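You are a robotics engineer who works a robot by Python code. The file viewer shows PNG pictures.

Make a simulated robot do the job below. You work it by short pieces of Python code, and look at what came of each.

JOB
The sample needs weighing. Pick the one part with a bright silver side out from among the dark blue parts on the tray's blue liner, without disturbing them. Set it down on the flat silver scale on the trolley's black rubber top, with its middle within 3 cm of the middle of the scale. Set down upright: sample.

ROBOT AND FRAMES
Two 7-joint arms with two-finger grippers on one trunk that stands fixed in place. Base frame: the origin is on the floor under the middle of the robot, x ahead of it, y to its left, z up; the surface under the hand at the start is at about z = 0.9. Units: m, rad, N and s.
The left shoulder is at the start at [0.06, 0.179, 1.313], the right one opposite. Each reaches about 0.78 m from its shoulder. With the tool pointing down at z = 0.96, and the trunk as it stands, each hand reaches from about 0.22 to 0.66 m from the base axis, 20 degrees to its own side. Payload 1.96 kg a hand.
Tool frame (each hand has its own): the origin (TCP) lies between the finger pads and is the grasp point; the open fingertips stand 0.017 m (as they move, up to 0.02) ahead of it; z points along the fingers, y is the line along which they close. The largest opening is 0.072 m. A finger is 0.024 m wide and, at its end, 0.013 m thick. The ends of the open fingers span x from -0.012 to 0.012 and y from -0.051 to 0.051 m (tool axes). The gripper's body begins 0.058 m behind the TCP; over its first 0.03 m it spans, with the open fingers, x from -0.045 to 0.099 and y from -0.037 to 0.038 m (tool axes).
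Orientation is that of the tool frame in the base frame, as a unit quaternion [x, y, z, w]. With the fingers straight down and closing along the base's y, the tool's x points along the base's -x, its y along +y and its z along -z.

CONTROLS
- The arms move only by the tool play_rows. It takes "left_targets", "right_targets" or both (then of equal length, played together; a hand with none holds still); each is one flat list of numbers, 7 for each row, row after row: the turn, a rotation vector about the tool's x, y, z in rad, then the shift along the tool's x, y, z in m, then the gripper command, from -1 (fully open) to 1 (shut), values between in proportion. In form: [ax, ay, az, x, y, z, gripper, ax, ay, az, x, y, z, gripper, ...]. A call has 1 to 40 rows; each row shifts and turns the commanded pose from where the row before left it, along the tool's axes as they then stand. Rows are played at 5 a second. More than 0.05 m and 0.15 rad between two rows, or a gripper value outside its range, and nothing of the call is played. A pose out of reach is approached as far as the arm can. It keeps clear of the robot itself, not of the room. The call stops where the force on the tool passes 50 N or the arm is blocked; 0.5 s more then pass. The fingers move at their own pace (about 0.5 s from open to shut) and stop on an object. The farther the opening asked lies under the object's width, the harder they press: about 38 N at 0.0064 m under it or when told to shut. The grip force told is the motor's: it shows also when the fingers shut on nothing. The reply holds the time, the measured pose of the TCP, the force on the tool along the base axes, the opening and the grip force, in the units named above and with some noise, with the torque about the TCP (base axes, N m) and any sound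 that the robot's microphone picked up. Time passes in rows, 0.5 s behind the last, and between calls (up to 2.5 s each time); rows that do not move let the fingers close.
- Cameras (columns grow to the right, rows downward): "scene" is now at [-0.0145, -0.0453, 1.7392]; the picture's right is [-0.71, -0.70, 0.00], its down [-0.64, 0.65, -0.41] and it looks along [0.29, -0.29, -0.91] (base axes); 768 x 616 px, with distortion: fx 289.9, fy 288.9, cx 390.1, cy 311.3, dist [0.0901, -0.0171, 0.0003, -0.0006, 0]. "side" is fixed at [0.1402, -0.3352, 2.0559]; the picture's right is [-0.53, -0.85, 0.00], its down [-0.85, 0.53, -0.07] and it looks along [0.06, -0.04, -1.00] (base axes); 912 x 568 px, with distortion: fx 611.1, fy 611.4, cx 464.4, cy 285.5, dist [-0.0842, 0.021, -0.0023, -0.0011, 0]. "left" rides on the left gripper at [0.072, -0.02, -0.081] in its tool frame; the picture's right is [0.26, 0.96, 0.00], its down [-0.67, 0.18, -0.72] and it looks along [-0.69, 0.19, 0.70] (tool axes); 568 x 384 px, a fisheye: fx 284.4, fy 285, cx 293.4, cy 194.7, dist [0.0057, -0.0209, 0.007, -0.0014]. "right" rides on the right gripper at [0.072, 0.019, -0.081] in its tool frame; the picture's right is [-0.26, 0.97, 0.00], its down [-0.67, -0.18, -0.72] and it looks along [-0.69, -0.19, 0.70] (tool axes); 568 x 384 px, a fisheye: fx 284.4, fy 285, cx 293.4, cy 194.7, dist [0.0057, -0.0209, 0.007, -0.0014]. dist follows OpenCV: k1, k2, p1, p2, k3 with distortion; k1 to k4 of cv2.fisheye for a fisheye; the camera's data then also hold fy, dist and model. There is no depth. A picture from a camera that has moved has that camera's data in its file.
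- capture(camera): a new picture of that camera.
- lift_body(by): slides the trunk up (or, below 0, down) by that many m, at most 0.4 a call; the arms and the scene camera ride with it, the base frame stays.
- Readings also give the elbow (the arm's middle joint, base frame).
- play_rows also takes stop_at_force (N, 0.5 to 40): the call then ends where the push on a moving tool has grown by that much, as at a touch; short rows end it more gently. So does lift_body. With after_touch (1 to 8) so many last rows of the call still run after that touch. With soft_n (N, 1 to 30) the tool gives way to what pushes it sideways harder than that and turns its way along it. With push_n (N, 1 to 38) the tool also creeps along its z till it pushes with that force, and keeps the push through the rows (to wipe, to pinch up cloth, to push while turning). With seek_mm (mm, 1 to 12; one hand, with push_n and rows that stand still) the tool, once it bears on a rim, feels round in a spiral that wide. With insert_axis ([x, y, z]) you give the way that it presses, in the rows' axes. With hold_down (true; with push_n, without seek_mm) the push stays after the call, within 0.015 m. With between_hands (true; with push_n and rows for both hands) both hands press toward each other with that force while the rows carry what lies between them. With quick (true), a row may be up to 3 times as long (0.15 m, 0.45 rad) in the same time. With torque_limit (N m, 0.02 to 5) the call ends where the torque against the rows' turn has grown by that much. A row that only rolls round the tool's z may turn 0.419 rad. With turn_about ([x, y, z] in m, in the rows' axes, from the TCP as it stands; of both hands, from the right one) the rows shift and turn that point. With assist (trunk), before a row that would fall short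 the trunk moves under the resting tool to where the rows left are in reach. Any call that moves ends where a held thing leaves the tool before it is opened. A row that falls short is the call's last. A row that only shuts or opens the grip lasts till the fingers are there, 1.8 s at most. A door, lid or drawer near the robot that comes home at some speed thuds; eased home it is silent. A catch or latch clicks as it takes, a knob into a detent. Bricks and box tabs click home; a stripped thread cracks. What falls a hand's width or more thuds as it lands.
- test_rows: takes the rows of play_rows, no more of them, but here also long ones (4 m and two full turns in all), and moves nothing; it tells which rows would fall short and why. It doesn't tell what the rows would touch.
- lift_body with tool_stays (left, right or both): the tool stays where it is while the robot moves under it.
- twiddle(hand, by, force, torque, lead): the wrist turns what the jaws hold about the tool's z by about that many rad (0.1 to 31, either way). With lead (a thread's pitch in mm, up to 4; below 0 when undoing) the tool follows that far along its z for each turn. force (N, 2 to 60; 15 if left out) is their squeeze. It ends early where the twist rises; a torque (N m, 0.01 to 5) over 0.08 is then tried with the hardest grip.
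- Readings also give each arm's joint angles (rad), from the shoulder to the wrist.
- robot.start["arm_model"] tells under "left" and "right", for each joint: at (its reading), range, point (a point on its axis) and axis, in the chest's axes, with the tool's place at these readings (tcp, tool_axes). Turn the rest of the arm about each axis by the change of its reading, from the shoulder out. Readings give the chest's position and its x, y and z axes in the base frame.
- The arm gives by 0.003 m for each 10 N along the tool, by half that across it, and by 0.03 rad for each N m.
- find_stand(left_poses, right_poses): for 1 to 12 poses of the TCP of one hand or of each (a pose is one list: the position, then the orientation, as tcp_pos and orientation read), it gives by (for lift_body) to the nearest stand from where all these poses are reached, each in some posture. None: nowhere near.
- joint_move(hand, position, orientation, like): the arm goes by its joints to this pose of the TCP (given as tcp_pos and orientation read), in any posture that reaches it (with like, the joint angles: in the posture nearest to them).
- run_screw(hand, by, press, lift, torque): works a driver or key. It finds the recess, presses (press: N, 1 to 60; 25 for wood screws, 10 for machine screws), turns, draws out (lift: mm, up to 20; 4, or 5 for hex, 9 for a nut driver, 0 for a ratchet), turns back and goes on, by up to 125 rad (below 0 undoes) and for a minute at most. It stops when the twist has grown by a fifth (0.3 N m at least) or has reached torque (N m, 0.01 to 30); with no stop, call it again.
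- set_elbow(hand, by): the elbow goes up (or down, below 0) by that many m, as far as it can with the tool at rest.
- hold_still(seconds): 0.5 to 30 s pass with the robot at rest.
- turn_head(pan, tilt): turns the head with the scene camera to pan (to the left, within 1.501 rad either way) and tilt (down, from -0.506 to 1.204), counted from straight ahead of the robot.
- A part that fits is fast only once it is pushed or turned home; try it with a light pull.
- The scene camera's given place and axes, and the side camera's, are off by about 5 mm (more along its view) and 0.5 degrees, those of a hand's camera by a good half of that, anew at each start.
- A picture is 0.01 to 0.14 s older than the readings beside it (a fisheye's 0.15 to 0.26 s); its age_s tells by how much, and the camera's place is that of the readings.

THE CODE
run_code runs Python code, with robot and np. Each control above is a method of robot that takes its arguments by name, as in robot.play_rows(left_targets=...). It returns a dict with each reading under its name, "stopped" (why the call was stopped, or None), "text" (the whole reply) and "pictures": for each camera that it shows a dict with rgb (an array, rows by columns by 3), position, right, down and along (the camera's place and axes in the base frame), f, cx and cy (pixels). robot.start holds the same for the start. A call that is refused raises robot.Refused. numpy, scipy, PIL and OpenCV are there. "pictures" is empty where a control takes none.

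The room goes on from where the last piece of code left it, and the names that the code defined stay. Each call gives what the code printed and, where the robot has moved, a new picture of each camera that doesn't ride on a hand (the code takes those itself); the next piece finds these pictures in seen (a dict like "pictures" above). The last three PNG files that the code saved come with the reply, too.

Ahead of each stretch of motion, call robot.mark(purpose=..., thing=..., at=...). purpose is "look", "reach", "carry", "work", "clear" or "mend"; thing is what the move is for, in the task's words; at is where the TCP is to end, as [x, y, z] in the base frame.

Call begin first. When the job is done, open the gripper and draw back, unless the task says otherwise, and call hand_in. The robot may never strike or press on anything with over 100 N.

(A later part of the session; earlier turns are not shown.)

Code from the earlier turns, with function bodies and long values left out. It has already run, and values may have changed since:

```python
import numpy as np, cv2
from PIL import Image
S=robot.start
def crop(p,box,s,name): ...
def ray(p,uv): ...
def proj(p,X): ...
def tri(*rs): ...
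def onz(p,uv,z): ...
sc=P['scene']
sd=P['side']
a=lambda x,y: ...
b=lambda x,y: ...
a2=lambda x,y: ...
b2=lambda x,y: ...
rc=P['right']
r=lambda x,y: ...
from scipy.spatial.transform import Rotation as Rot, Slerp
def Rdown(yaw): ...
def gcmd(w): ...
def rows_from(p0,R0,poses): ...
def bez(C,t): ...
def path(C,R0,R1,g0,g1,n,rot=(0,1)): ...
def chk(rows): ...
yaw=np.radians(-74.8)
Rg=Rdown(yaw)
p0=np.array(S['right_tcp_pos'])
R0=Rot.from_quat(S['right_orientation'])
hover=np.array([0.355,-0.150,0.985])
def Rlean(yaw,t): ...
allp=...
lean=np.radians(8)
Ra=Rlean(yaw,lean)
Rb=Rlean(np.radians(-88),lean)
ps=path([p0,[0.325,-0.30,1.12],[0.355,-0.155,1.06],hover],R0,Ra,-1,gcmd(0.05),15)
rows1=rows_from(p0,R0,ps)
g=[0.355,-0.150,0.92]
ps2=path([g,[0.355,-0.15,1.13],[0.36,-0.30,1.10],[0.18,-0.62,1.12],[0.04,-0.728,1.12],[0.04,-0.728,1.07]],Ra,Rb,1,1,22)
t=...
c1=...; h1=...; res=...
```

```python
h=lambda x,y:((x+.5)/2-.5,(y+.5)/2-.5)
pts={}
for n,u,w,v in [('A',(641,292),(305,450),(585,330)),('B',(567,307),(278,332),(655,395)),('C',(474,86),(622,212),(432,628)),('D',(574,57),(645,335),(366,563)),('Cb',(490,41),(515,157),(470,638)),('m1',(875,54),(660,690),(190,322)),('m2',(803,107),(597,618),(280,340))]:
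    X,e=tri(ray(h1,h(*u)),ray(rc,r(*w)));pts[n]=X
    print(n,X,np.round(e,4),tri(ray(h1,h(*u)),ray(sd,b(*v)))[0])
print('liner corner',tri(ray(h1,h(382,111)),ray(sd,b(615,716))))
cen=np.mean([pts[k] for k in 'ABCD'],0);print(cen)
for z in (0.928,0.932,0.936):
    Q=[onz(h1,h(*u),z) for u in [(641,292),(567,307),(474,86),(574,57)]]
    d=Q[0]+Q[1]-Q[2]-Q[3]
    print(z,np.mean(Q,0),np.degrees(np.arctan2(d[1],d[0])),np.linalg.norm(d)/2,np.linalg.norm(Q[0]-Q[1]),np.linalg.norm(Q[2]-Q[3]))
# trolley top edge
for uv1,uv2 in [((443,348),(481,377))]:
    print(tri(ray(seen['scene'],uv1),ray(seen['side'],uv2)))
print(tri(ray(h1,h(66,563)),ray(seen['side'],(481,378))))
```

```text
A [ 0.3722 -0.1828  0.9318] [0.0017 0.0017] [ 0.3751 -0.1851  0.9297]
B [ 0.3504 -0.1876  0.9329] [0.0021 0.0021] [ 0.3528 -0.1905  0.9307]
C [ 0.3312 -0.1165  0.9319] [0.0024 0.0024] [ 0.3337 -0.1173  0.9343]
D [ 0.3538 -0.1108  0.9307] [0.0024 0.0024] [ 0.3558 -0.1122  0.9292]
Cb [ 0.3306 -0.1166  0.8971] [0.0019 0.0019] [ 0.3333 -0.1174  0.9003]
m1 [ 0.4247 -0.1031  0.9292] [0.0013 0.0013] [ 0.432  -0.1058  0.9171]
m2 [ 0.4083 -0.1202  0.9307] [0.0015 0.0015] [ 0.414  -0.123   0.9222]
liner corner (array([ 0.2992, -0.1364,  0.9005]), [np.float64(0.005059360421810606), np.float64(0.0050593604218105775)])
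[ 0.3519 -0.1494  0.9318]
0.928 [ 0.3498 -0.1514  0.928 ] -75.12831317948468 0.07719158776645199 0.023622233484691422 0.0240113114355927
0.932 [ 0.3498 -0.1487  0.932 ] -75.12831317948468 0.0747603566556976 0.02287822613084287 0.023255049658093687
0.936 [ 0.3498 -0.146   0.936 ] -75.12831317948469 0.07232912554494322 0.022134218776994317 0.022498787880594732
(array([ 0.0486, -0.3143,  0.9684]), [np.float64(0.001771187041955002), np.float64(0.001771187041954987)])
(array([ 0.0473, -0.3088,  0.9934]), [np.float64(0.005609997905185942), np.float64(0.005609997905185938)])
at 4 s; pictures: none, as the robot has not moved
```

```python
def cur(res): return np.array(res['right_tcp_pos']),Rot.from_quat(res['right_orientation'])
p,R=cur(c1 if 'right_tcp_pos' in c1 else res)
g=np.array([0.3505,-0.149,0.9235]);Ra=Rlean(np.radians(-75.1),lean)
ps=path([p,g],R,Ra,gcmd(0.05),gcmd(0.05),7)
ps+=[(g,Ra,gcmd(0.05)),(g,Ra,1.0),(g,Ra,1.0)]
rows=rows_from(p,R,ps);chk(rows)
robot.mark(purpose='reach',thing='sample',at=[float(x) for x in g])
res=robot.play_rows(right_targets=rows);print(res['text'])
c2=robot.capture(camera='right');h2=c2['pictures']['right'];crop(h2,(0,0,568,384),2,'a.png')
```

```text
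10 rows; max turn 0.000900642928741747 max shift 0.013897318639698404
clock: 6.6
left_tcp_pos: [0.4682, -0.0251, 1.2736]
left_orientation: [0.0, 1.0, 0.001, -0.001]
left_ft_force: [-0.5, -0.5, 0.3]
left_mean force: [0.03, 0.04, -0.05]
left_torque: [0.02, 0.02, 0.0]
left_width: 0.0721
left_finger_force: 0.1
left_joint angles: [0.265, 0.703, 1.079, 1.475, 2.515, -1.34, -2.283]
left_elbow: [0.2514, 0.1976, 1.5078]
right_tcp_pos: [0.3501, -0.1488, 0.9258]
right_orientation: [0.606, 0.793, -0.045, 0.055]
right_ft_force: [-1.9, 0.6, 1.8]
right_mean force: [-0.44, 0.13, 0.9]
right_torque: [0.01, 0.12, 0.02]
right_width: 0.0241
right_finger_force: 37.8
right_joint angles: [-0.379, 1.038, -0.164, 2.103, -0.045, 0.012, 1.646]
right_elbow: [0.2921, -0.09, 1.4224]
right joints allow a turn about the tool's z of: [4.189, -5.934]
trunk travel left (down, up): [-0.858, 0.132]
chest position: [0.0017, -0.0004, 1.3137]
chest axes: [[1.0, 0.0, -0.0017], [0.0, 1.0, 0.0], [0.0017, 0.0, 1.0]]
head pan, tilt: [-0.796, 1.147]
at 7 s; pictures: scene, side, a.png
```

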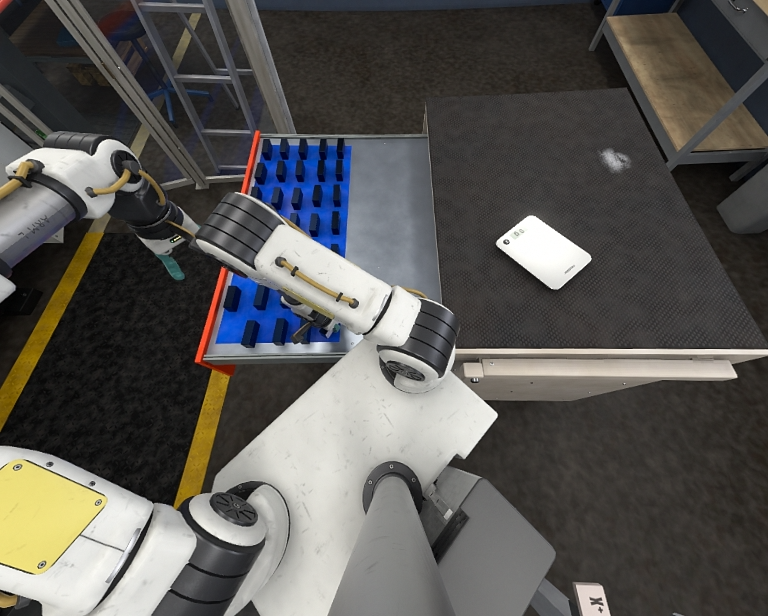

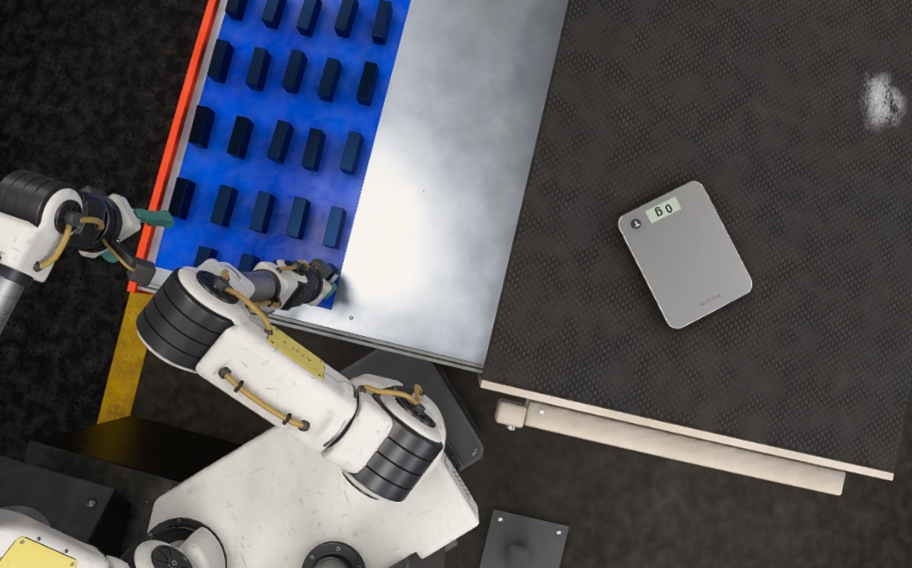

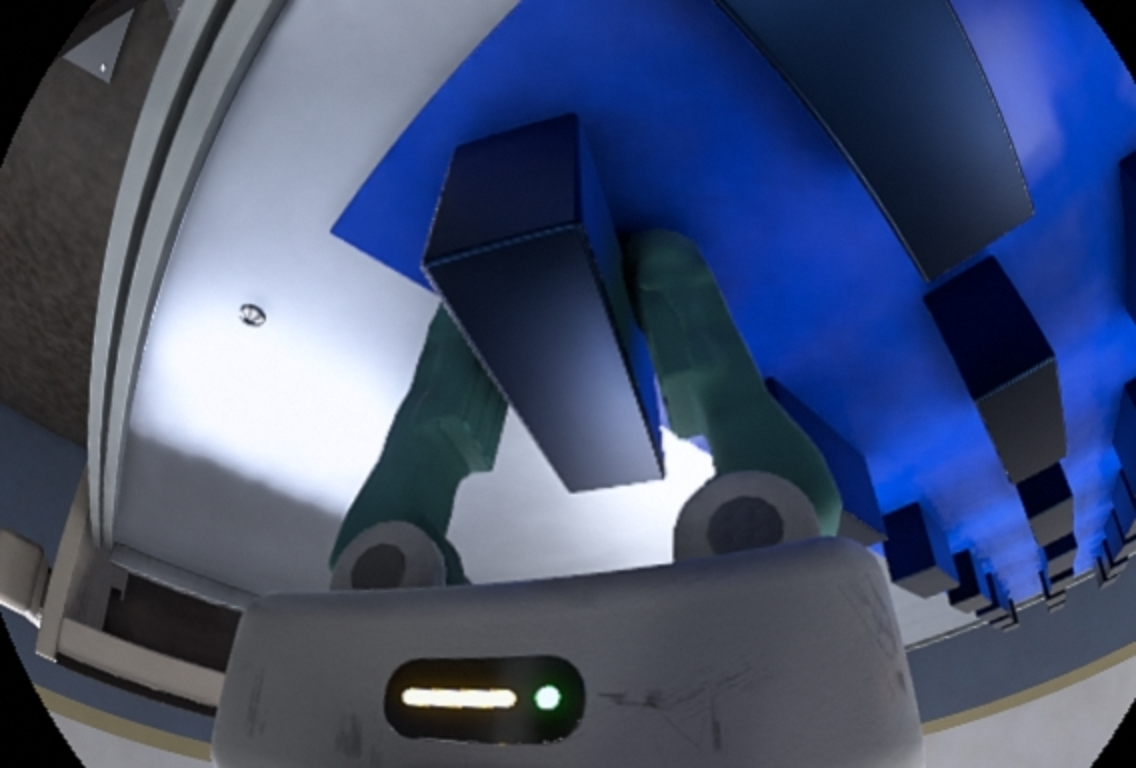

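```python
p,R=cur(res);pg,Rgr=p.copy(),R
Rb=Rot.from_euler('z',np.radians(-15))*Rgr
tgt=np.array([0.041,-0.726,1.085])
ps=path([p,p+[0,0,0.17],[0.37,-0.20,1.10],[0.28,-0.56,1.15],[0.06,-0.72,1.13],tgt],R,Rb,1,1,25,rot=(0.15,1))
print(np.array([q[0] for q in ps]))
rows=rows_from(p,R,ps);chk(rows)
t=robot.test_rows(right_targets=rows_from(p,R,ps+[(tgt-[0,0,0.05],Rb,1)]))['text'];print(t)
A=np.array(rows).reshape(-1,7)
if t.strip().startswith('every row') and np.linalg.norm(A[:,3:6],axis=1).max()<0.05:
    robot.mark(purpose='carry',thing='sample',at=[0.041,-0.726,1.042])
    res=robot.play_rows(right_targets=rows);print(res['text'])
    c3=robot.capture(camera='right');h3=c3['pictures']['right'];crop(h3,(0,0,568,384),2,'a.png')
```

```text
[[ 0.3501 -0.1488  0.9289]
 [ 0.3501 -0.1489  0.9381]
 [ 0.3503 -0.1495  0.9534]
 [ 0.3506 -0.1516  0.9742]
 [ 0.3509 -0.1573  1.    ]
 [ 0.3502 -0.1709  1.0282]
 [ 0.3468 -0.1956  1.0538]
 [ 0.3397 -0.2295  1.0735]
 [ 0.3291 -0.2687  1.0881]
 [ 0.3154 -0.311   1.099 ]
 [ 0.2988 -0.355   1.1073]
 [ 0.2798 -0.3997  1.1136]
 [ 0.2588 -0.444   1.1182]
 [ 0.236  -0.4872  1.1213]
 [ 0.212  -0.5284  1.123 ]
 [ 0.1872 -0.567   1.1235]
 [ 0.1623 -0.6023  1.1226]
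 [ 0.1379 -0.6338  1.1205]
 [ 0.1147 -0.6609  1.1172]
 [ 0.0933 -0.6835  1.1128]
 [ 0.0745 -0.7013  1.1073]
 [ 0.0592 -0.7141  1.1009]
 [ 0.0482 -0.722   1.0939]
 [ 0.0424 -0.7254  1.0877]
 [ 0.041  -0.726   1.085 ]]
25 rows; max turn 0.01933943479101744 max shift 0.04929822777143783
every row is in reach
clock: 12.7
left_tcp_pos: [0.4689, -0.0271, 1.275]
left_orientation: [0.0, 1.0, 0.002, -0.001]
left_ft_force: [1.1, -0.1, -0.4]
left_torque: [0.03, 0.0, 0.0]
left_width: 0.0721
left_finger_force: 0.0
left_joint angles: [0.267, 0.705, 1.079, 1.471, 2.515, -1.34, -2.286]
left_elbow: [0.25, 0.1969, 1.508]
right_tcp_pos: [0.039, -0.7248, 1.0816]
right_orientation: [0.705, 0.706, -0.05, 0.049]
right_ft_force: [-0.1, -0.2, -1.8]
right_torque: [0.0, -0.03, -0.03]
right_width: 0.0241
right_finger_force: 37.9
right_joint angles: [1.545, 1.012, -0.112, 1.203, 0.14, 0.792, -0.12]
right_elbow: [0.064, -0.425, 1.4286]
right joints allow a turn about the tool's z of: [3.491, -3.316]
trunk travel left (down, up): [-0.858, 0.132]
chest position: [0.001, -0.0027, 1.3131]
chest axes: [[1.0, 0.0, -0.0009], [0.0, 1.0, 0.0021], [0.0009, -0.0021, 1.0]]
head pan, tilt: [-0.796, 1.147]
at 13 s; pictures: scene, side, a.png
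```

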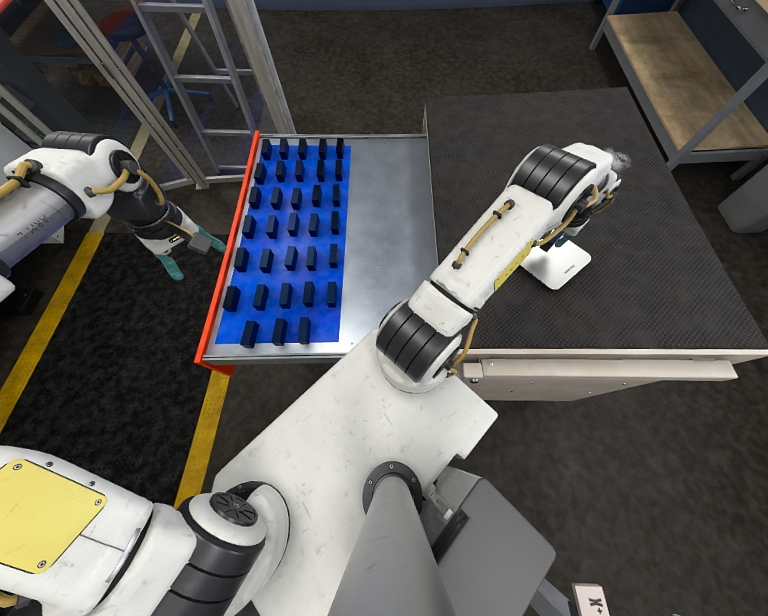

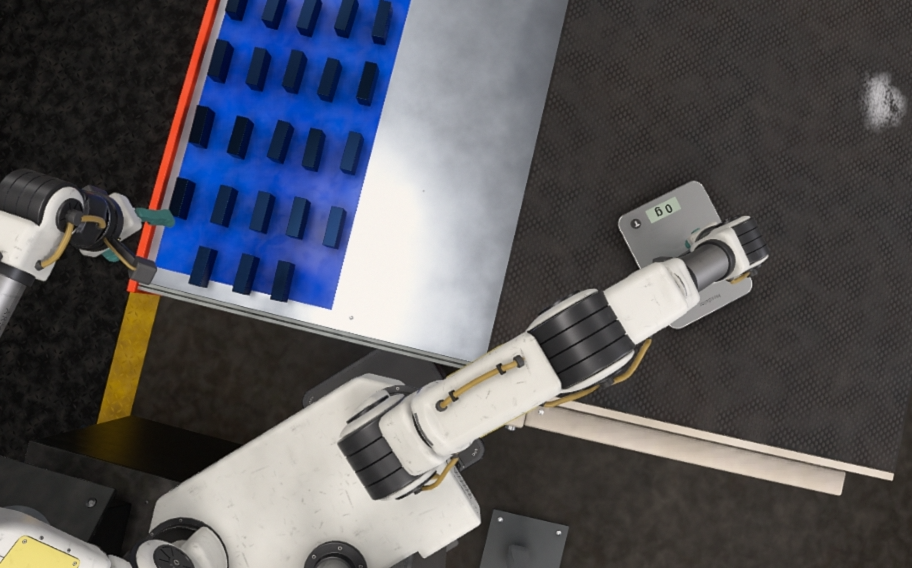

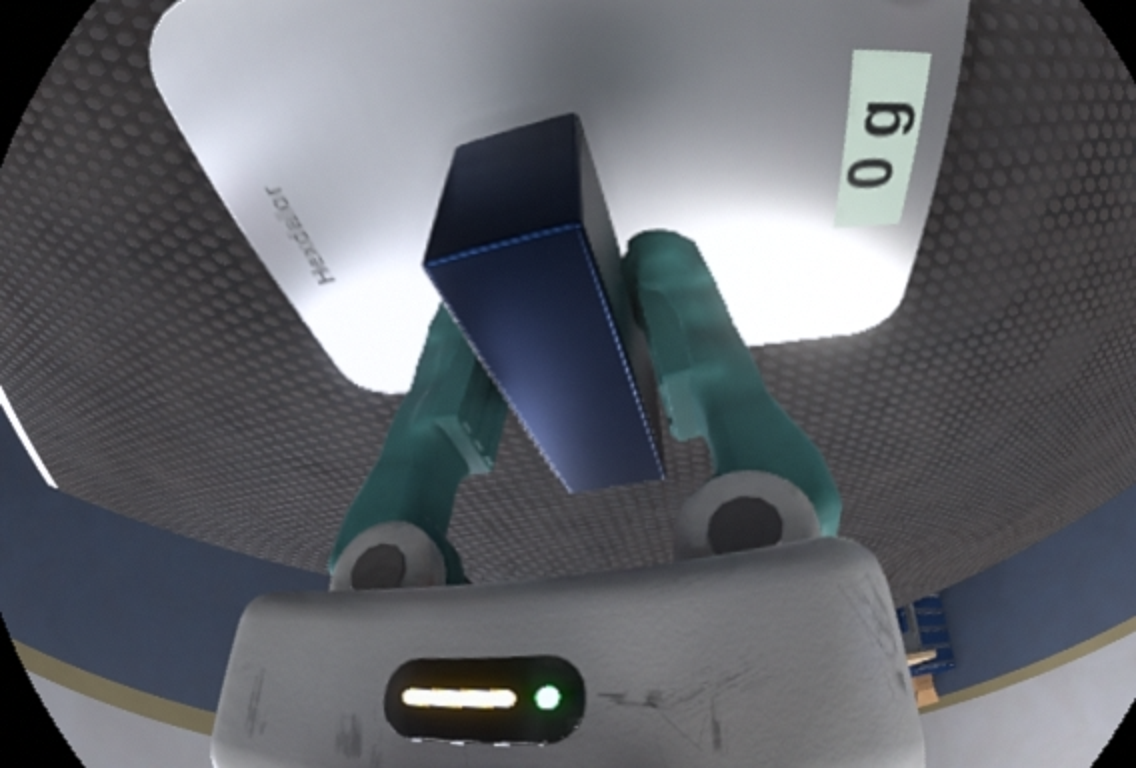

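```python
for u,v in [((853,50),(278,321)),((931,53),(241,247)),((900,223),(422,158)),((836,227),(459,233)),((870,173),(383,231)),((298,237),(632,780))]:
    print(tri(ray(h3,h(*u)),ray(sd,b2(*v))))
for z in (1.005,1.01,1.015,1.02,1.025):
    A1,A2=onz(h3,h(870,173),z),onz(h3,h(298,237),z)
    B1,B2=onz(sd,b2(383,231),z),onz(sd,b2(632,780),z)
    cs=onz(sd,proj(sd,[0.0437,-0.7262,1.017])[0],z)
    print(z,np.linalg.norm(A1-A2),np.linalg.norm(B1-B2),cs+(A1+A2-B1-B2)/2)
p,R=cur(res);print(np.degrees((R*Rgr.inv()).as_euler('zyx')))
```

```text
(array([ 0.1208, -0.7054,  1.0098]), [np.float64(0.001224867789397151), np.float64(0.0012248677893974588)])
(array([ 0.1447, -0.7071,  1.0118]), [np.float64(0.0015278613775062543), np.float64(0.0015278613775058965)])
(array([ 0.1388, -0.768 ,  1.0116]), [np.float64(0.0010596662820787184), np.float64(0.0010596662820786856)])
(array([ 0.1146, -0.7652,  1.0118]), [np.float64(0.0009599699177073923), np.float64(0.0009599699177073039)])
(array([ 0.1267, -0.7471,  1.0098]), [np.float64(0.0008472909052942183), np.float64(0.0008472909052942702)])
(array([-0.0455, -0.7164,  1.0185]), [np.float64(0.0022430501935851903), np.float64(0.0022430501935852007)])
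1.005 0.187846313580786 0.1756591699120866 [ 0.0398 -0.7294  1.005 ]
1.01 0.18137331862624465 0.17482341403658894 [ 0.0406 -0.7263  1.01  ]
1.015 0.17490032367170352 0.1739876581610914 [ 0.0414 -0.7231  1.015 ]
1.02 0.16842732871716218 0.17315190228559377 [ 0.0421 -0.72    1.02  ]
1.025 0.1619543337626211 0.17231614641009615 [ 0.0429 -0.7169  1.025 ]
[-15.1327  -0.1829   0.1144]
at 13 s; pictures: none, as the robot has not moved
```

```python
p,R=cur(res)
zs=list(np.arange(p[2]-0.005,1.0495,-0.005));zs+=list(np.arange(zs[-1]-0.003,1.031,-0.002))
ps=[]
for i,z in enumerate(zs):
    s=min(1,(i+1)/5);xy=p[:2]*(1-s)+np.array([0.041,-0.725])*s
    ps.append(([xy[0],xy[1],z],R,1.0))
robot.mark(purpose='carry',thing='sample',at=[0.041,-0.725,1.04])
res=robot.play_rows(right_targets=rows_from(p,R,ps),stop_at_force=3.0);print(res['text'])
c4=robot.capture(camera='right');h4=c4['pictures']['right'];crop(h4,(0,0,568,384),2,'a.png')
```

```text
clock: 15.9
left_tcp_pos: [0.4689, -0.0272, 1.275]
left_orientation: [0.0, 1.0, 0.002, -0.001]
left_ft_force: [0.0, 0.4, 0.2]
left_torque: [0.03, 0.05, -0.04]
left_width: 0.0721
left_finger_force: 0.0
left_joint angles: [0.267, 0.705, 1.079, 1.471, 2.515, -1.342, -2.286]
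left_elbow: [0.25, 0.1969, 1.508]
right_tcp_pos: [0.0398, -0.7253, 1.0408]
right_orientation: [0.706, 0.705, -0.05, 0.049]
right_ft_force: [0.2, -0.1, -1.1]
right_torque: [-0.02, 0.0, 0.0]
right_width: 0.0241
right_finger_force: 38.1
right_joint angles: [1.545, 1.107, -0.108, 1.166, 0.148, 0.735, -0.117]
right_elbow: [0.064, -0.4305, 1.4038]
right joints allow a turn about the tool's z of: [3.491, -3.316]
trunk travel left (down, up): [-0.858, 0.132]
chest position: [0.001, -0.0028, 1.313]
chest axes: [[1.0, 0.0, -0.0009], [0.0, 1.0, 0.0022], [0.0009, -0.0022, 1.0]]
head pan, tilt: [-0.796, 1.147]
stopped in row 13 (right hand): the force on the tool changed by as much as was asked; the commanded pose now lies on the row's line, as far along as the tool got
at 16 s; pictures: scene, side, a.png
```

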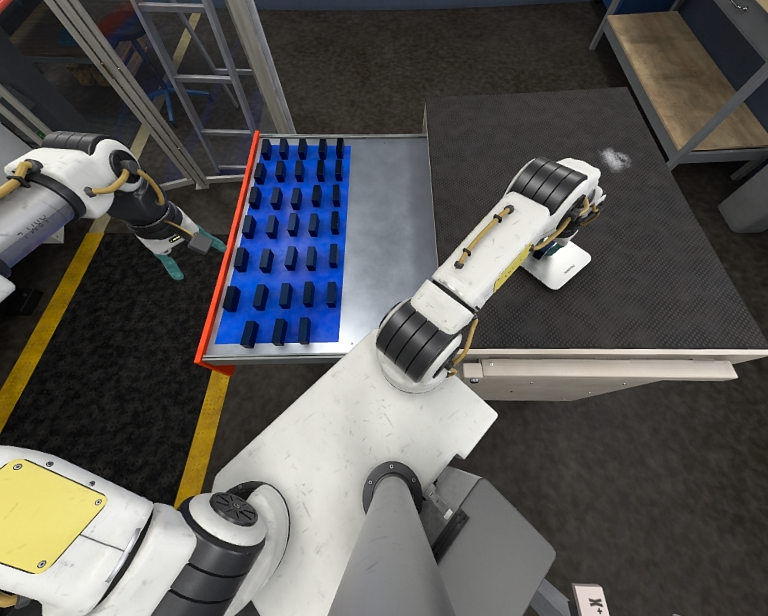

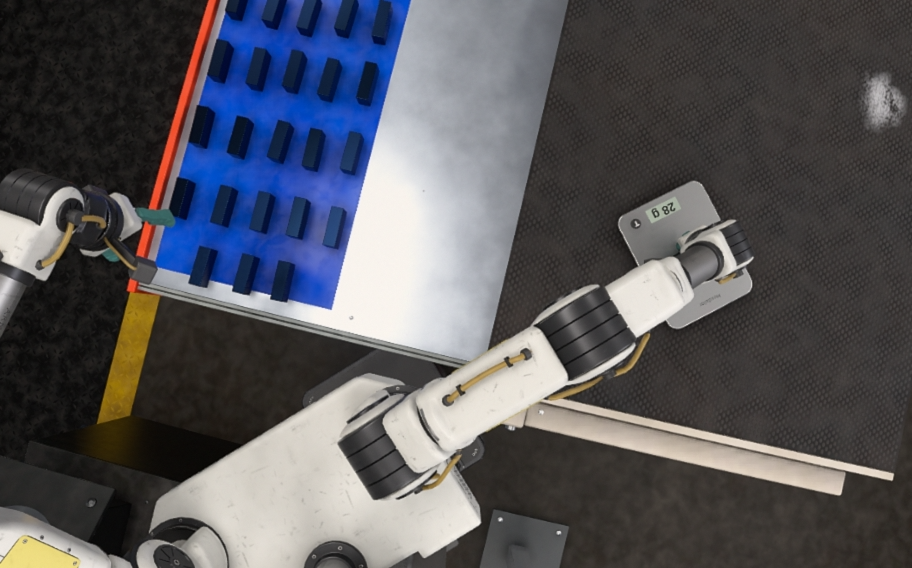

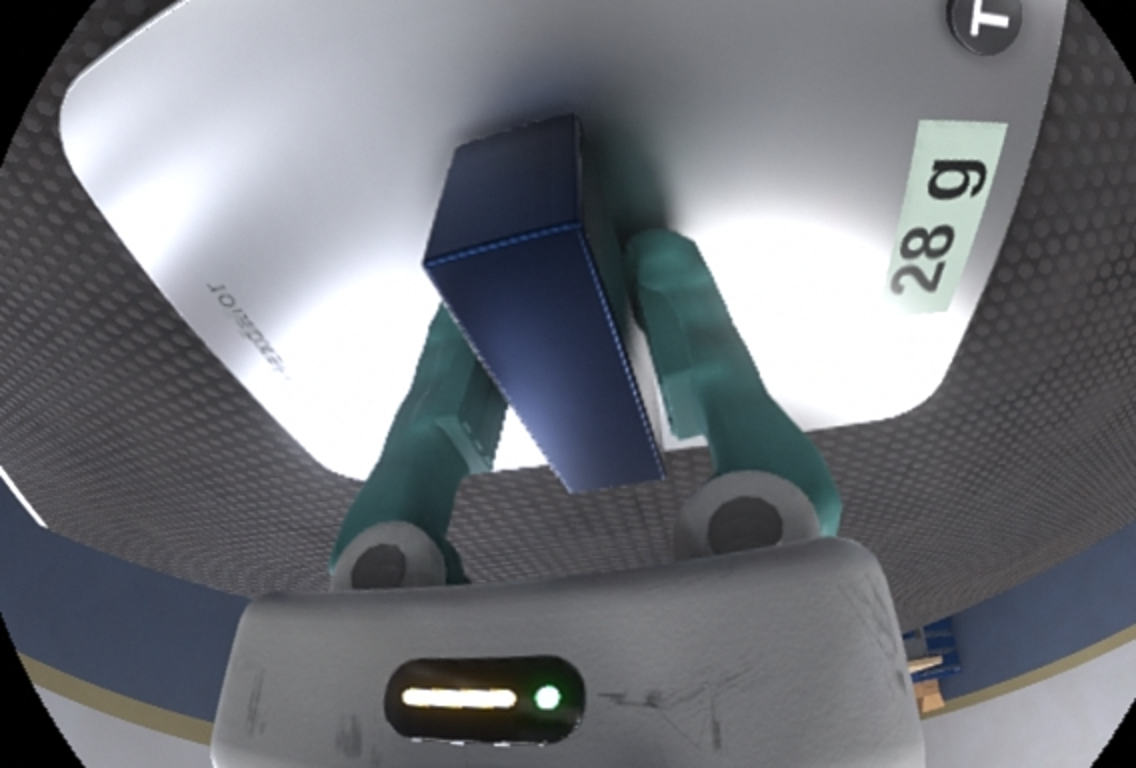

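```python
p,R=cur(res)
end=np.array([0.12,-0.61,1.17])
ps=[(p,R,gcmd(0.04)),(p,R,-1.0)]+path([p,p+[0,0.005,0.09],p+[0.02,0.04,0.125],end],R,R,-1,-1,10)
rows=rows_from(p,R,ps);chk(rows)
t=robot.test_rows(right_targets=rows)['text'];print(t)
if t.strip().startswith('every row'):
    robot.mark(purpose='clear',thing='sample',at=[float(x) for x in end])
    res=robot.play_rows(right_targets=rows);print(res['text'])
    h5=robot.capture(camera='right')['pictures']['right'];crop(h5,(0,0,568,384),2,'a.png')
    s5=robot.capture(camera='side')['pictures']['side'];crop(s5,(605,170,765,340),6,'b.png')
    e5=robot.capture(camera='scene')['pictures']['scene']
    Image.fromarray(np.hstack([sc['rgb'][120:380,190:380],e5['rgb'][120:380,190:380]])).resize((1140,780),Image.BICUBIC).save('c.png')
```

```text
12 rows; max turn 0.0 max shift 0.03352704009248871
every row is in reach
clock: 19.4
left_tcp_pos: [0.4691, -0.0271, 1.275]
left_orientation: [0.0, 1.0, 0.002, -0.001]
left_ft_force: [-0.6, 0.0, -0.2]
left_torque: [-0.02, 0.03, 0.03]
left_width: 0.0721
left_finger_force: 0.0
left_joint angles: [0.264, 0.707, 1.079, 1.47, 2.513, -1.342, -2.285]
left_elbow: [0.2469, 0.1963, 1.5076]
right_tcp_pos: [0.1212, -0.6109, 1.1706]
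right_orientation: [0.706, 0.705, -0.05, 0.048]
right_ft_force: [0.2, 0.6, -0.7]
right_torque: [-0.01, 0.0, -0.05]
right_width: 0.072
right_finger_force: 0.1
right_joint angles: [1.279, 0.468, -0.169, 1.834, 0.082, 0.709, 0.089]
right_elbow: [0.0994, -0.3284, 1.5374]
right joints allow a turn about the tool's z of: [3.491, -3.665]
trunk travel left (down, up): [-0.858, 0.132]
chest position: [0.0019, -0.0022, 1.3117]
chest axes: [[1.0, 0.0, -0.0012], [0.0, 1.0, 0.0015], [0.0012, -0.0015, 1.0]]
head pan, tilt: [-0.796, 1.147]
at 19 s; pictures: scene, side, a.png, b.png, c.png
```

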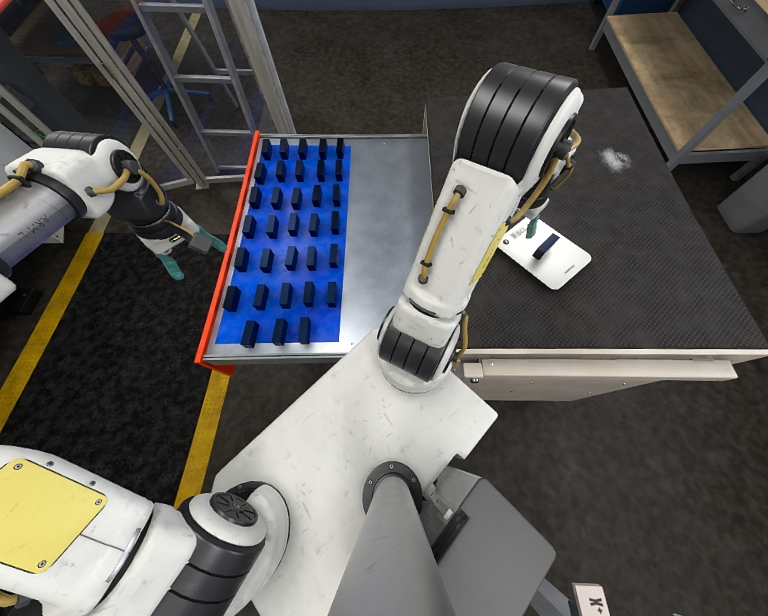

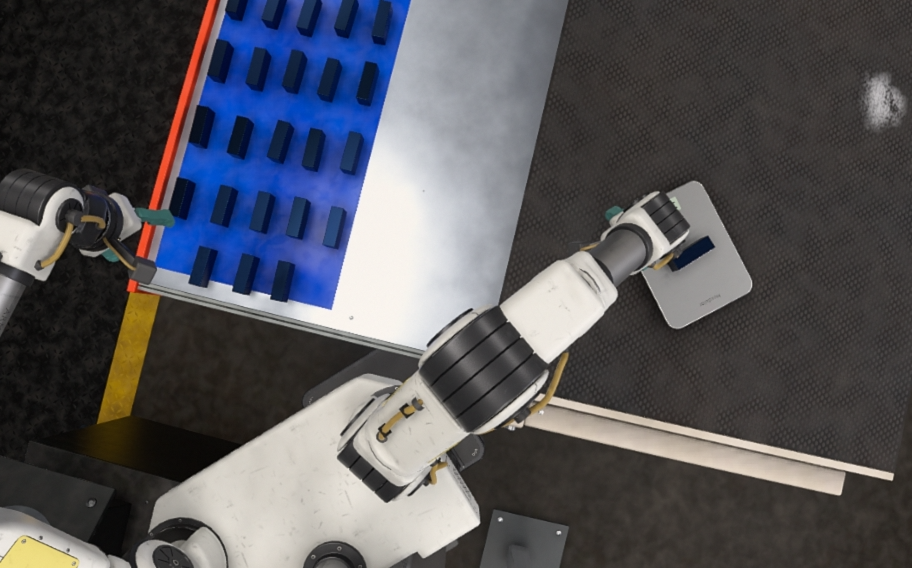

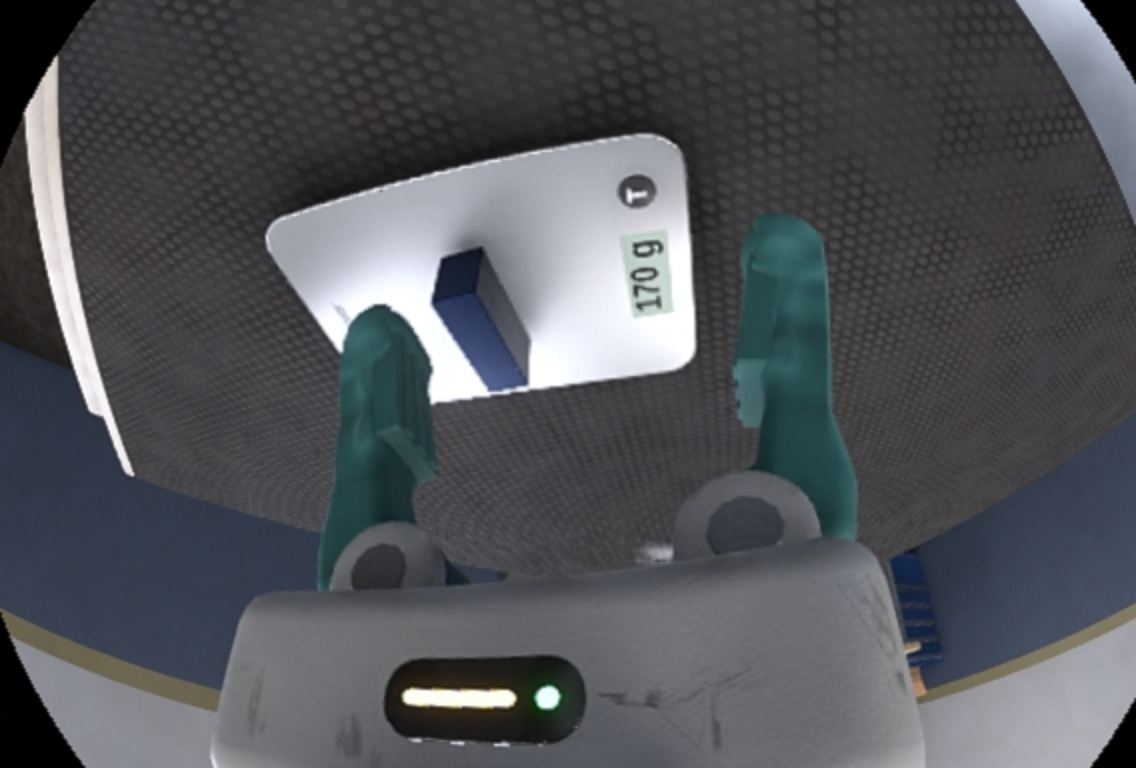

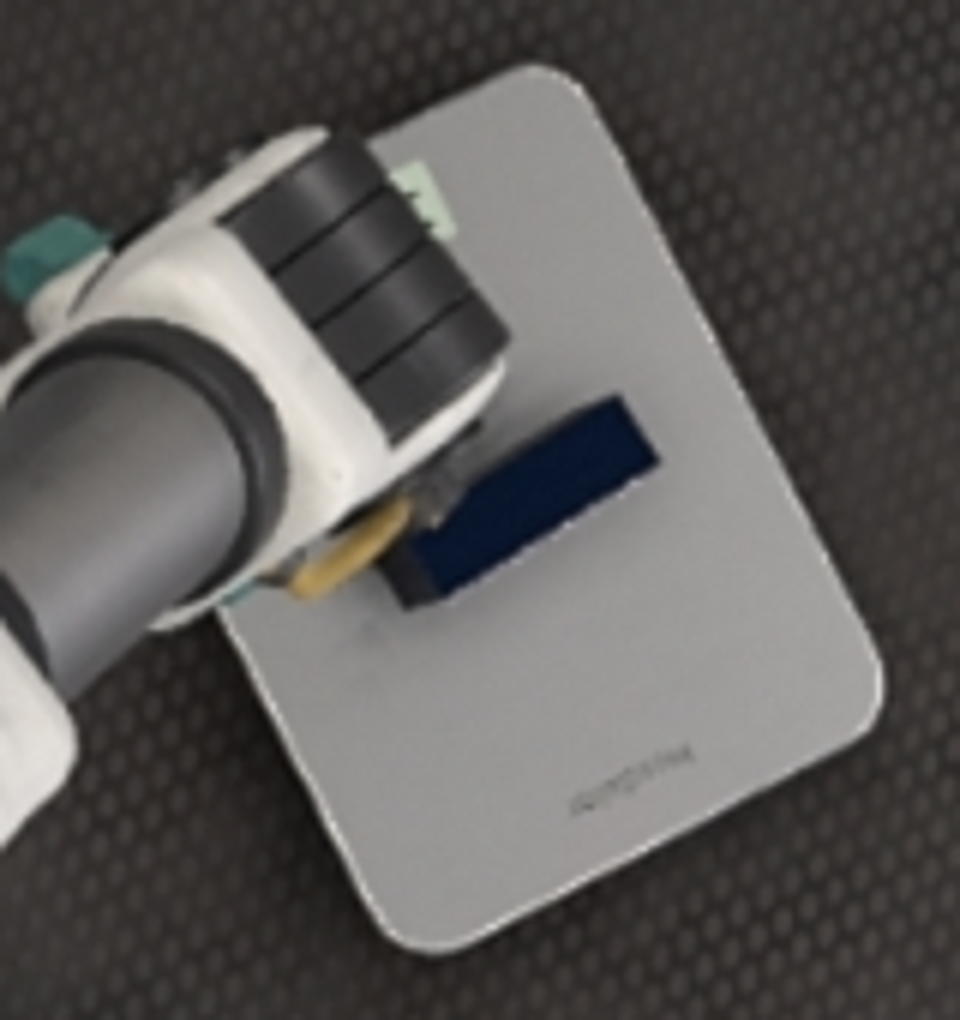

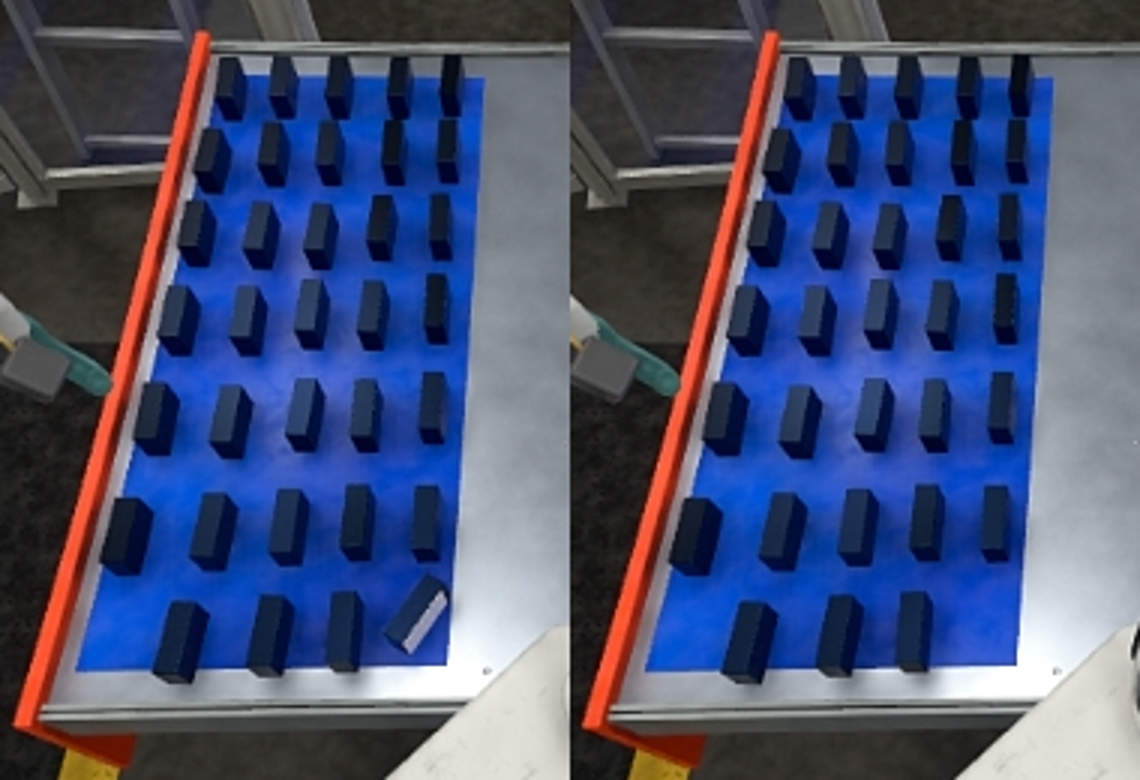

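```python
c=(onz(s5,b2(620,395),1.047)+onz(s5,b2(445,595),1.047))/2
m=onz(sd,proj(sd,[0.0437,-0.7262,1.017])[0],1.014)
print(c,m,np.linalg.norm((c-m)[:2]))
print('top corner',tri(ray(s5,b2(445,595)),ray(h5,h(433,304))))
```

```text
[ 0.0419 -0.7283  1.047 ] [ 0.0435 -0.7273  1.014 ] 0.0018790322133108543
top corner (array([ 0.0311, -0.6878,  1.0531]), [np.float64(0.001804481050109169), np.float64(0.0018044810501093534)])
at 19 s; pictures: none, as the robot has not moved
```

Request:
hand_in()

```text
Handed in.
```

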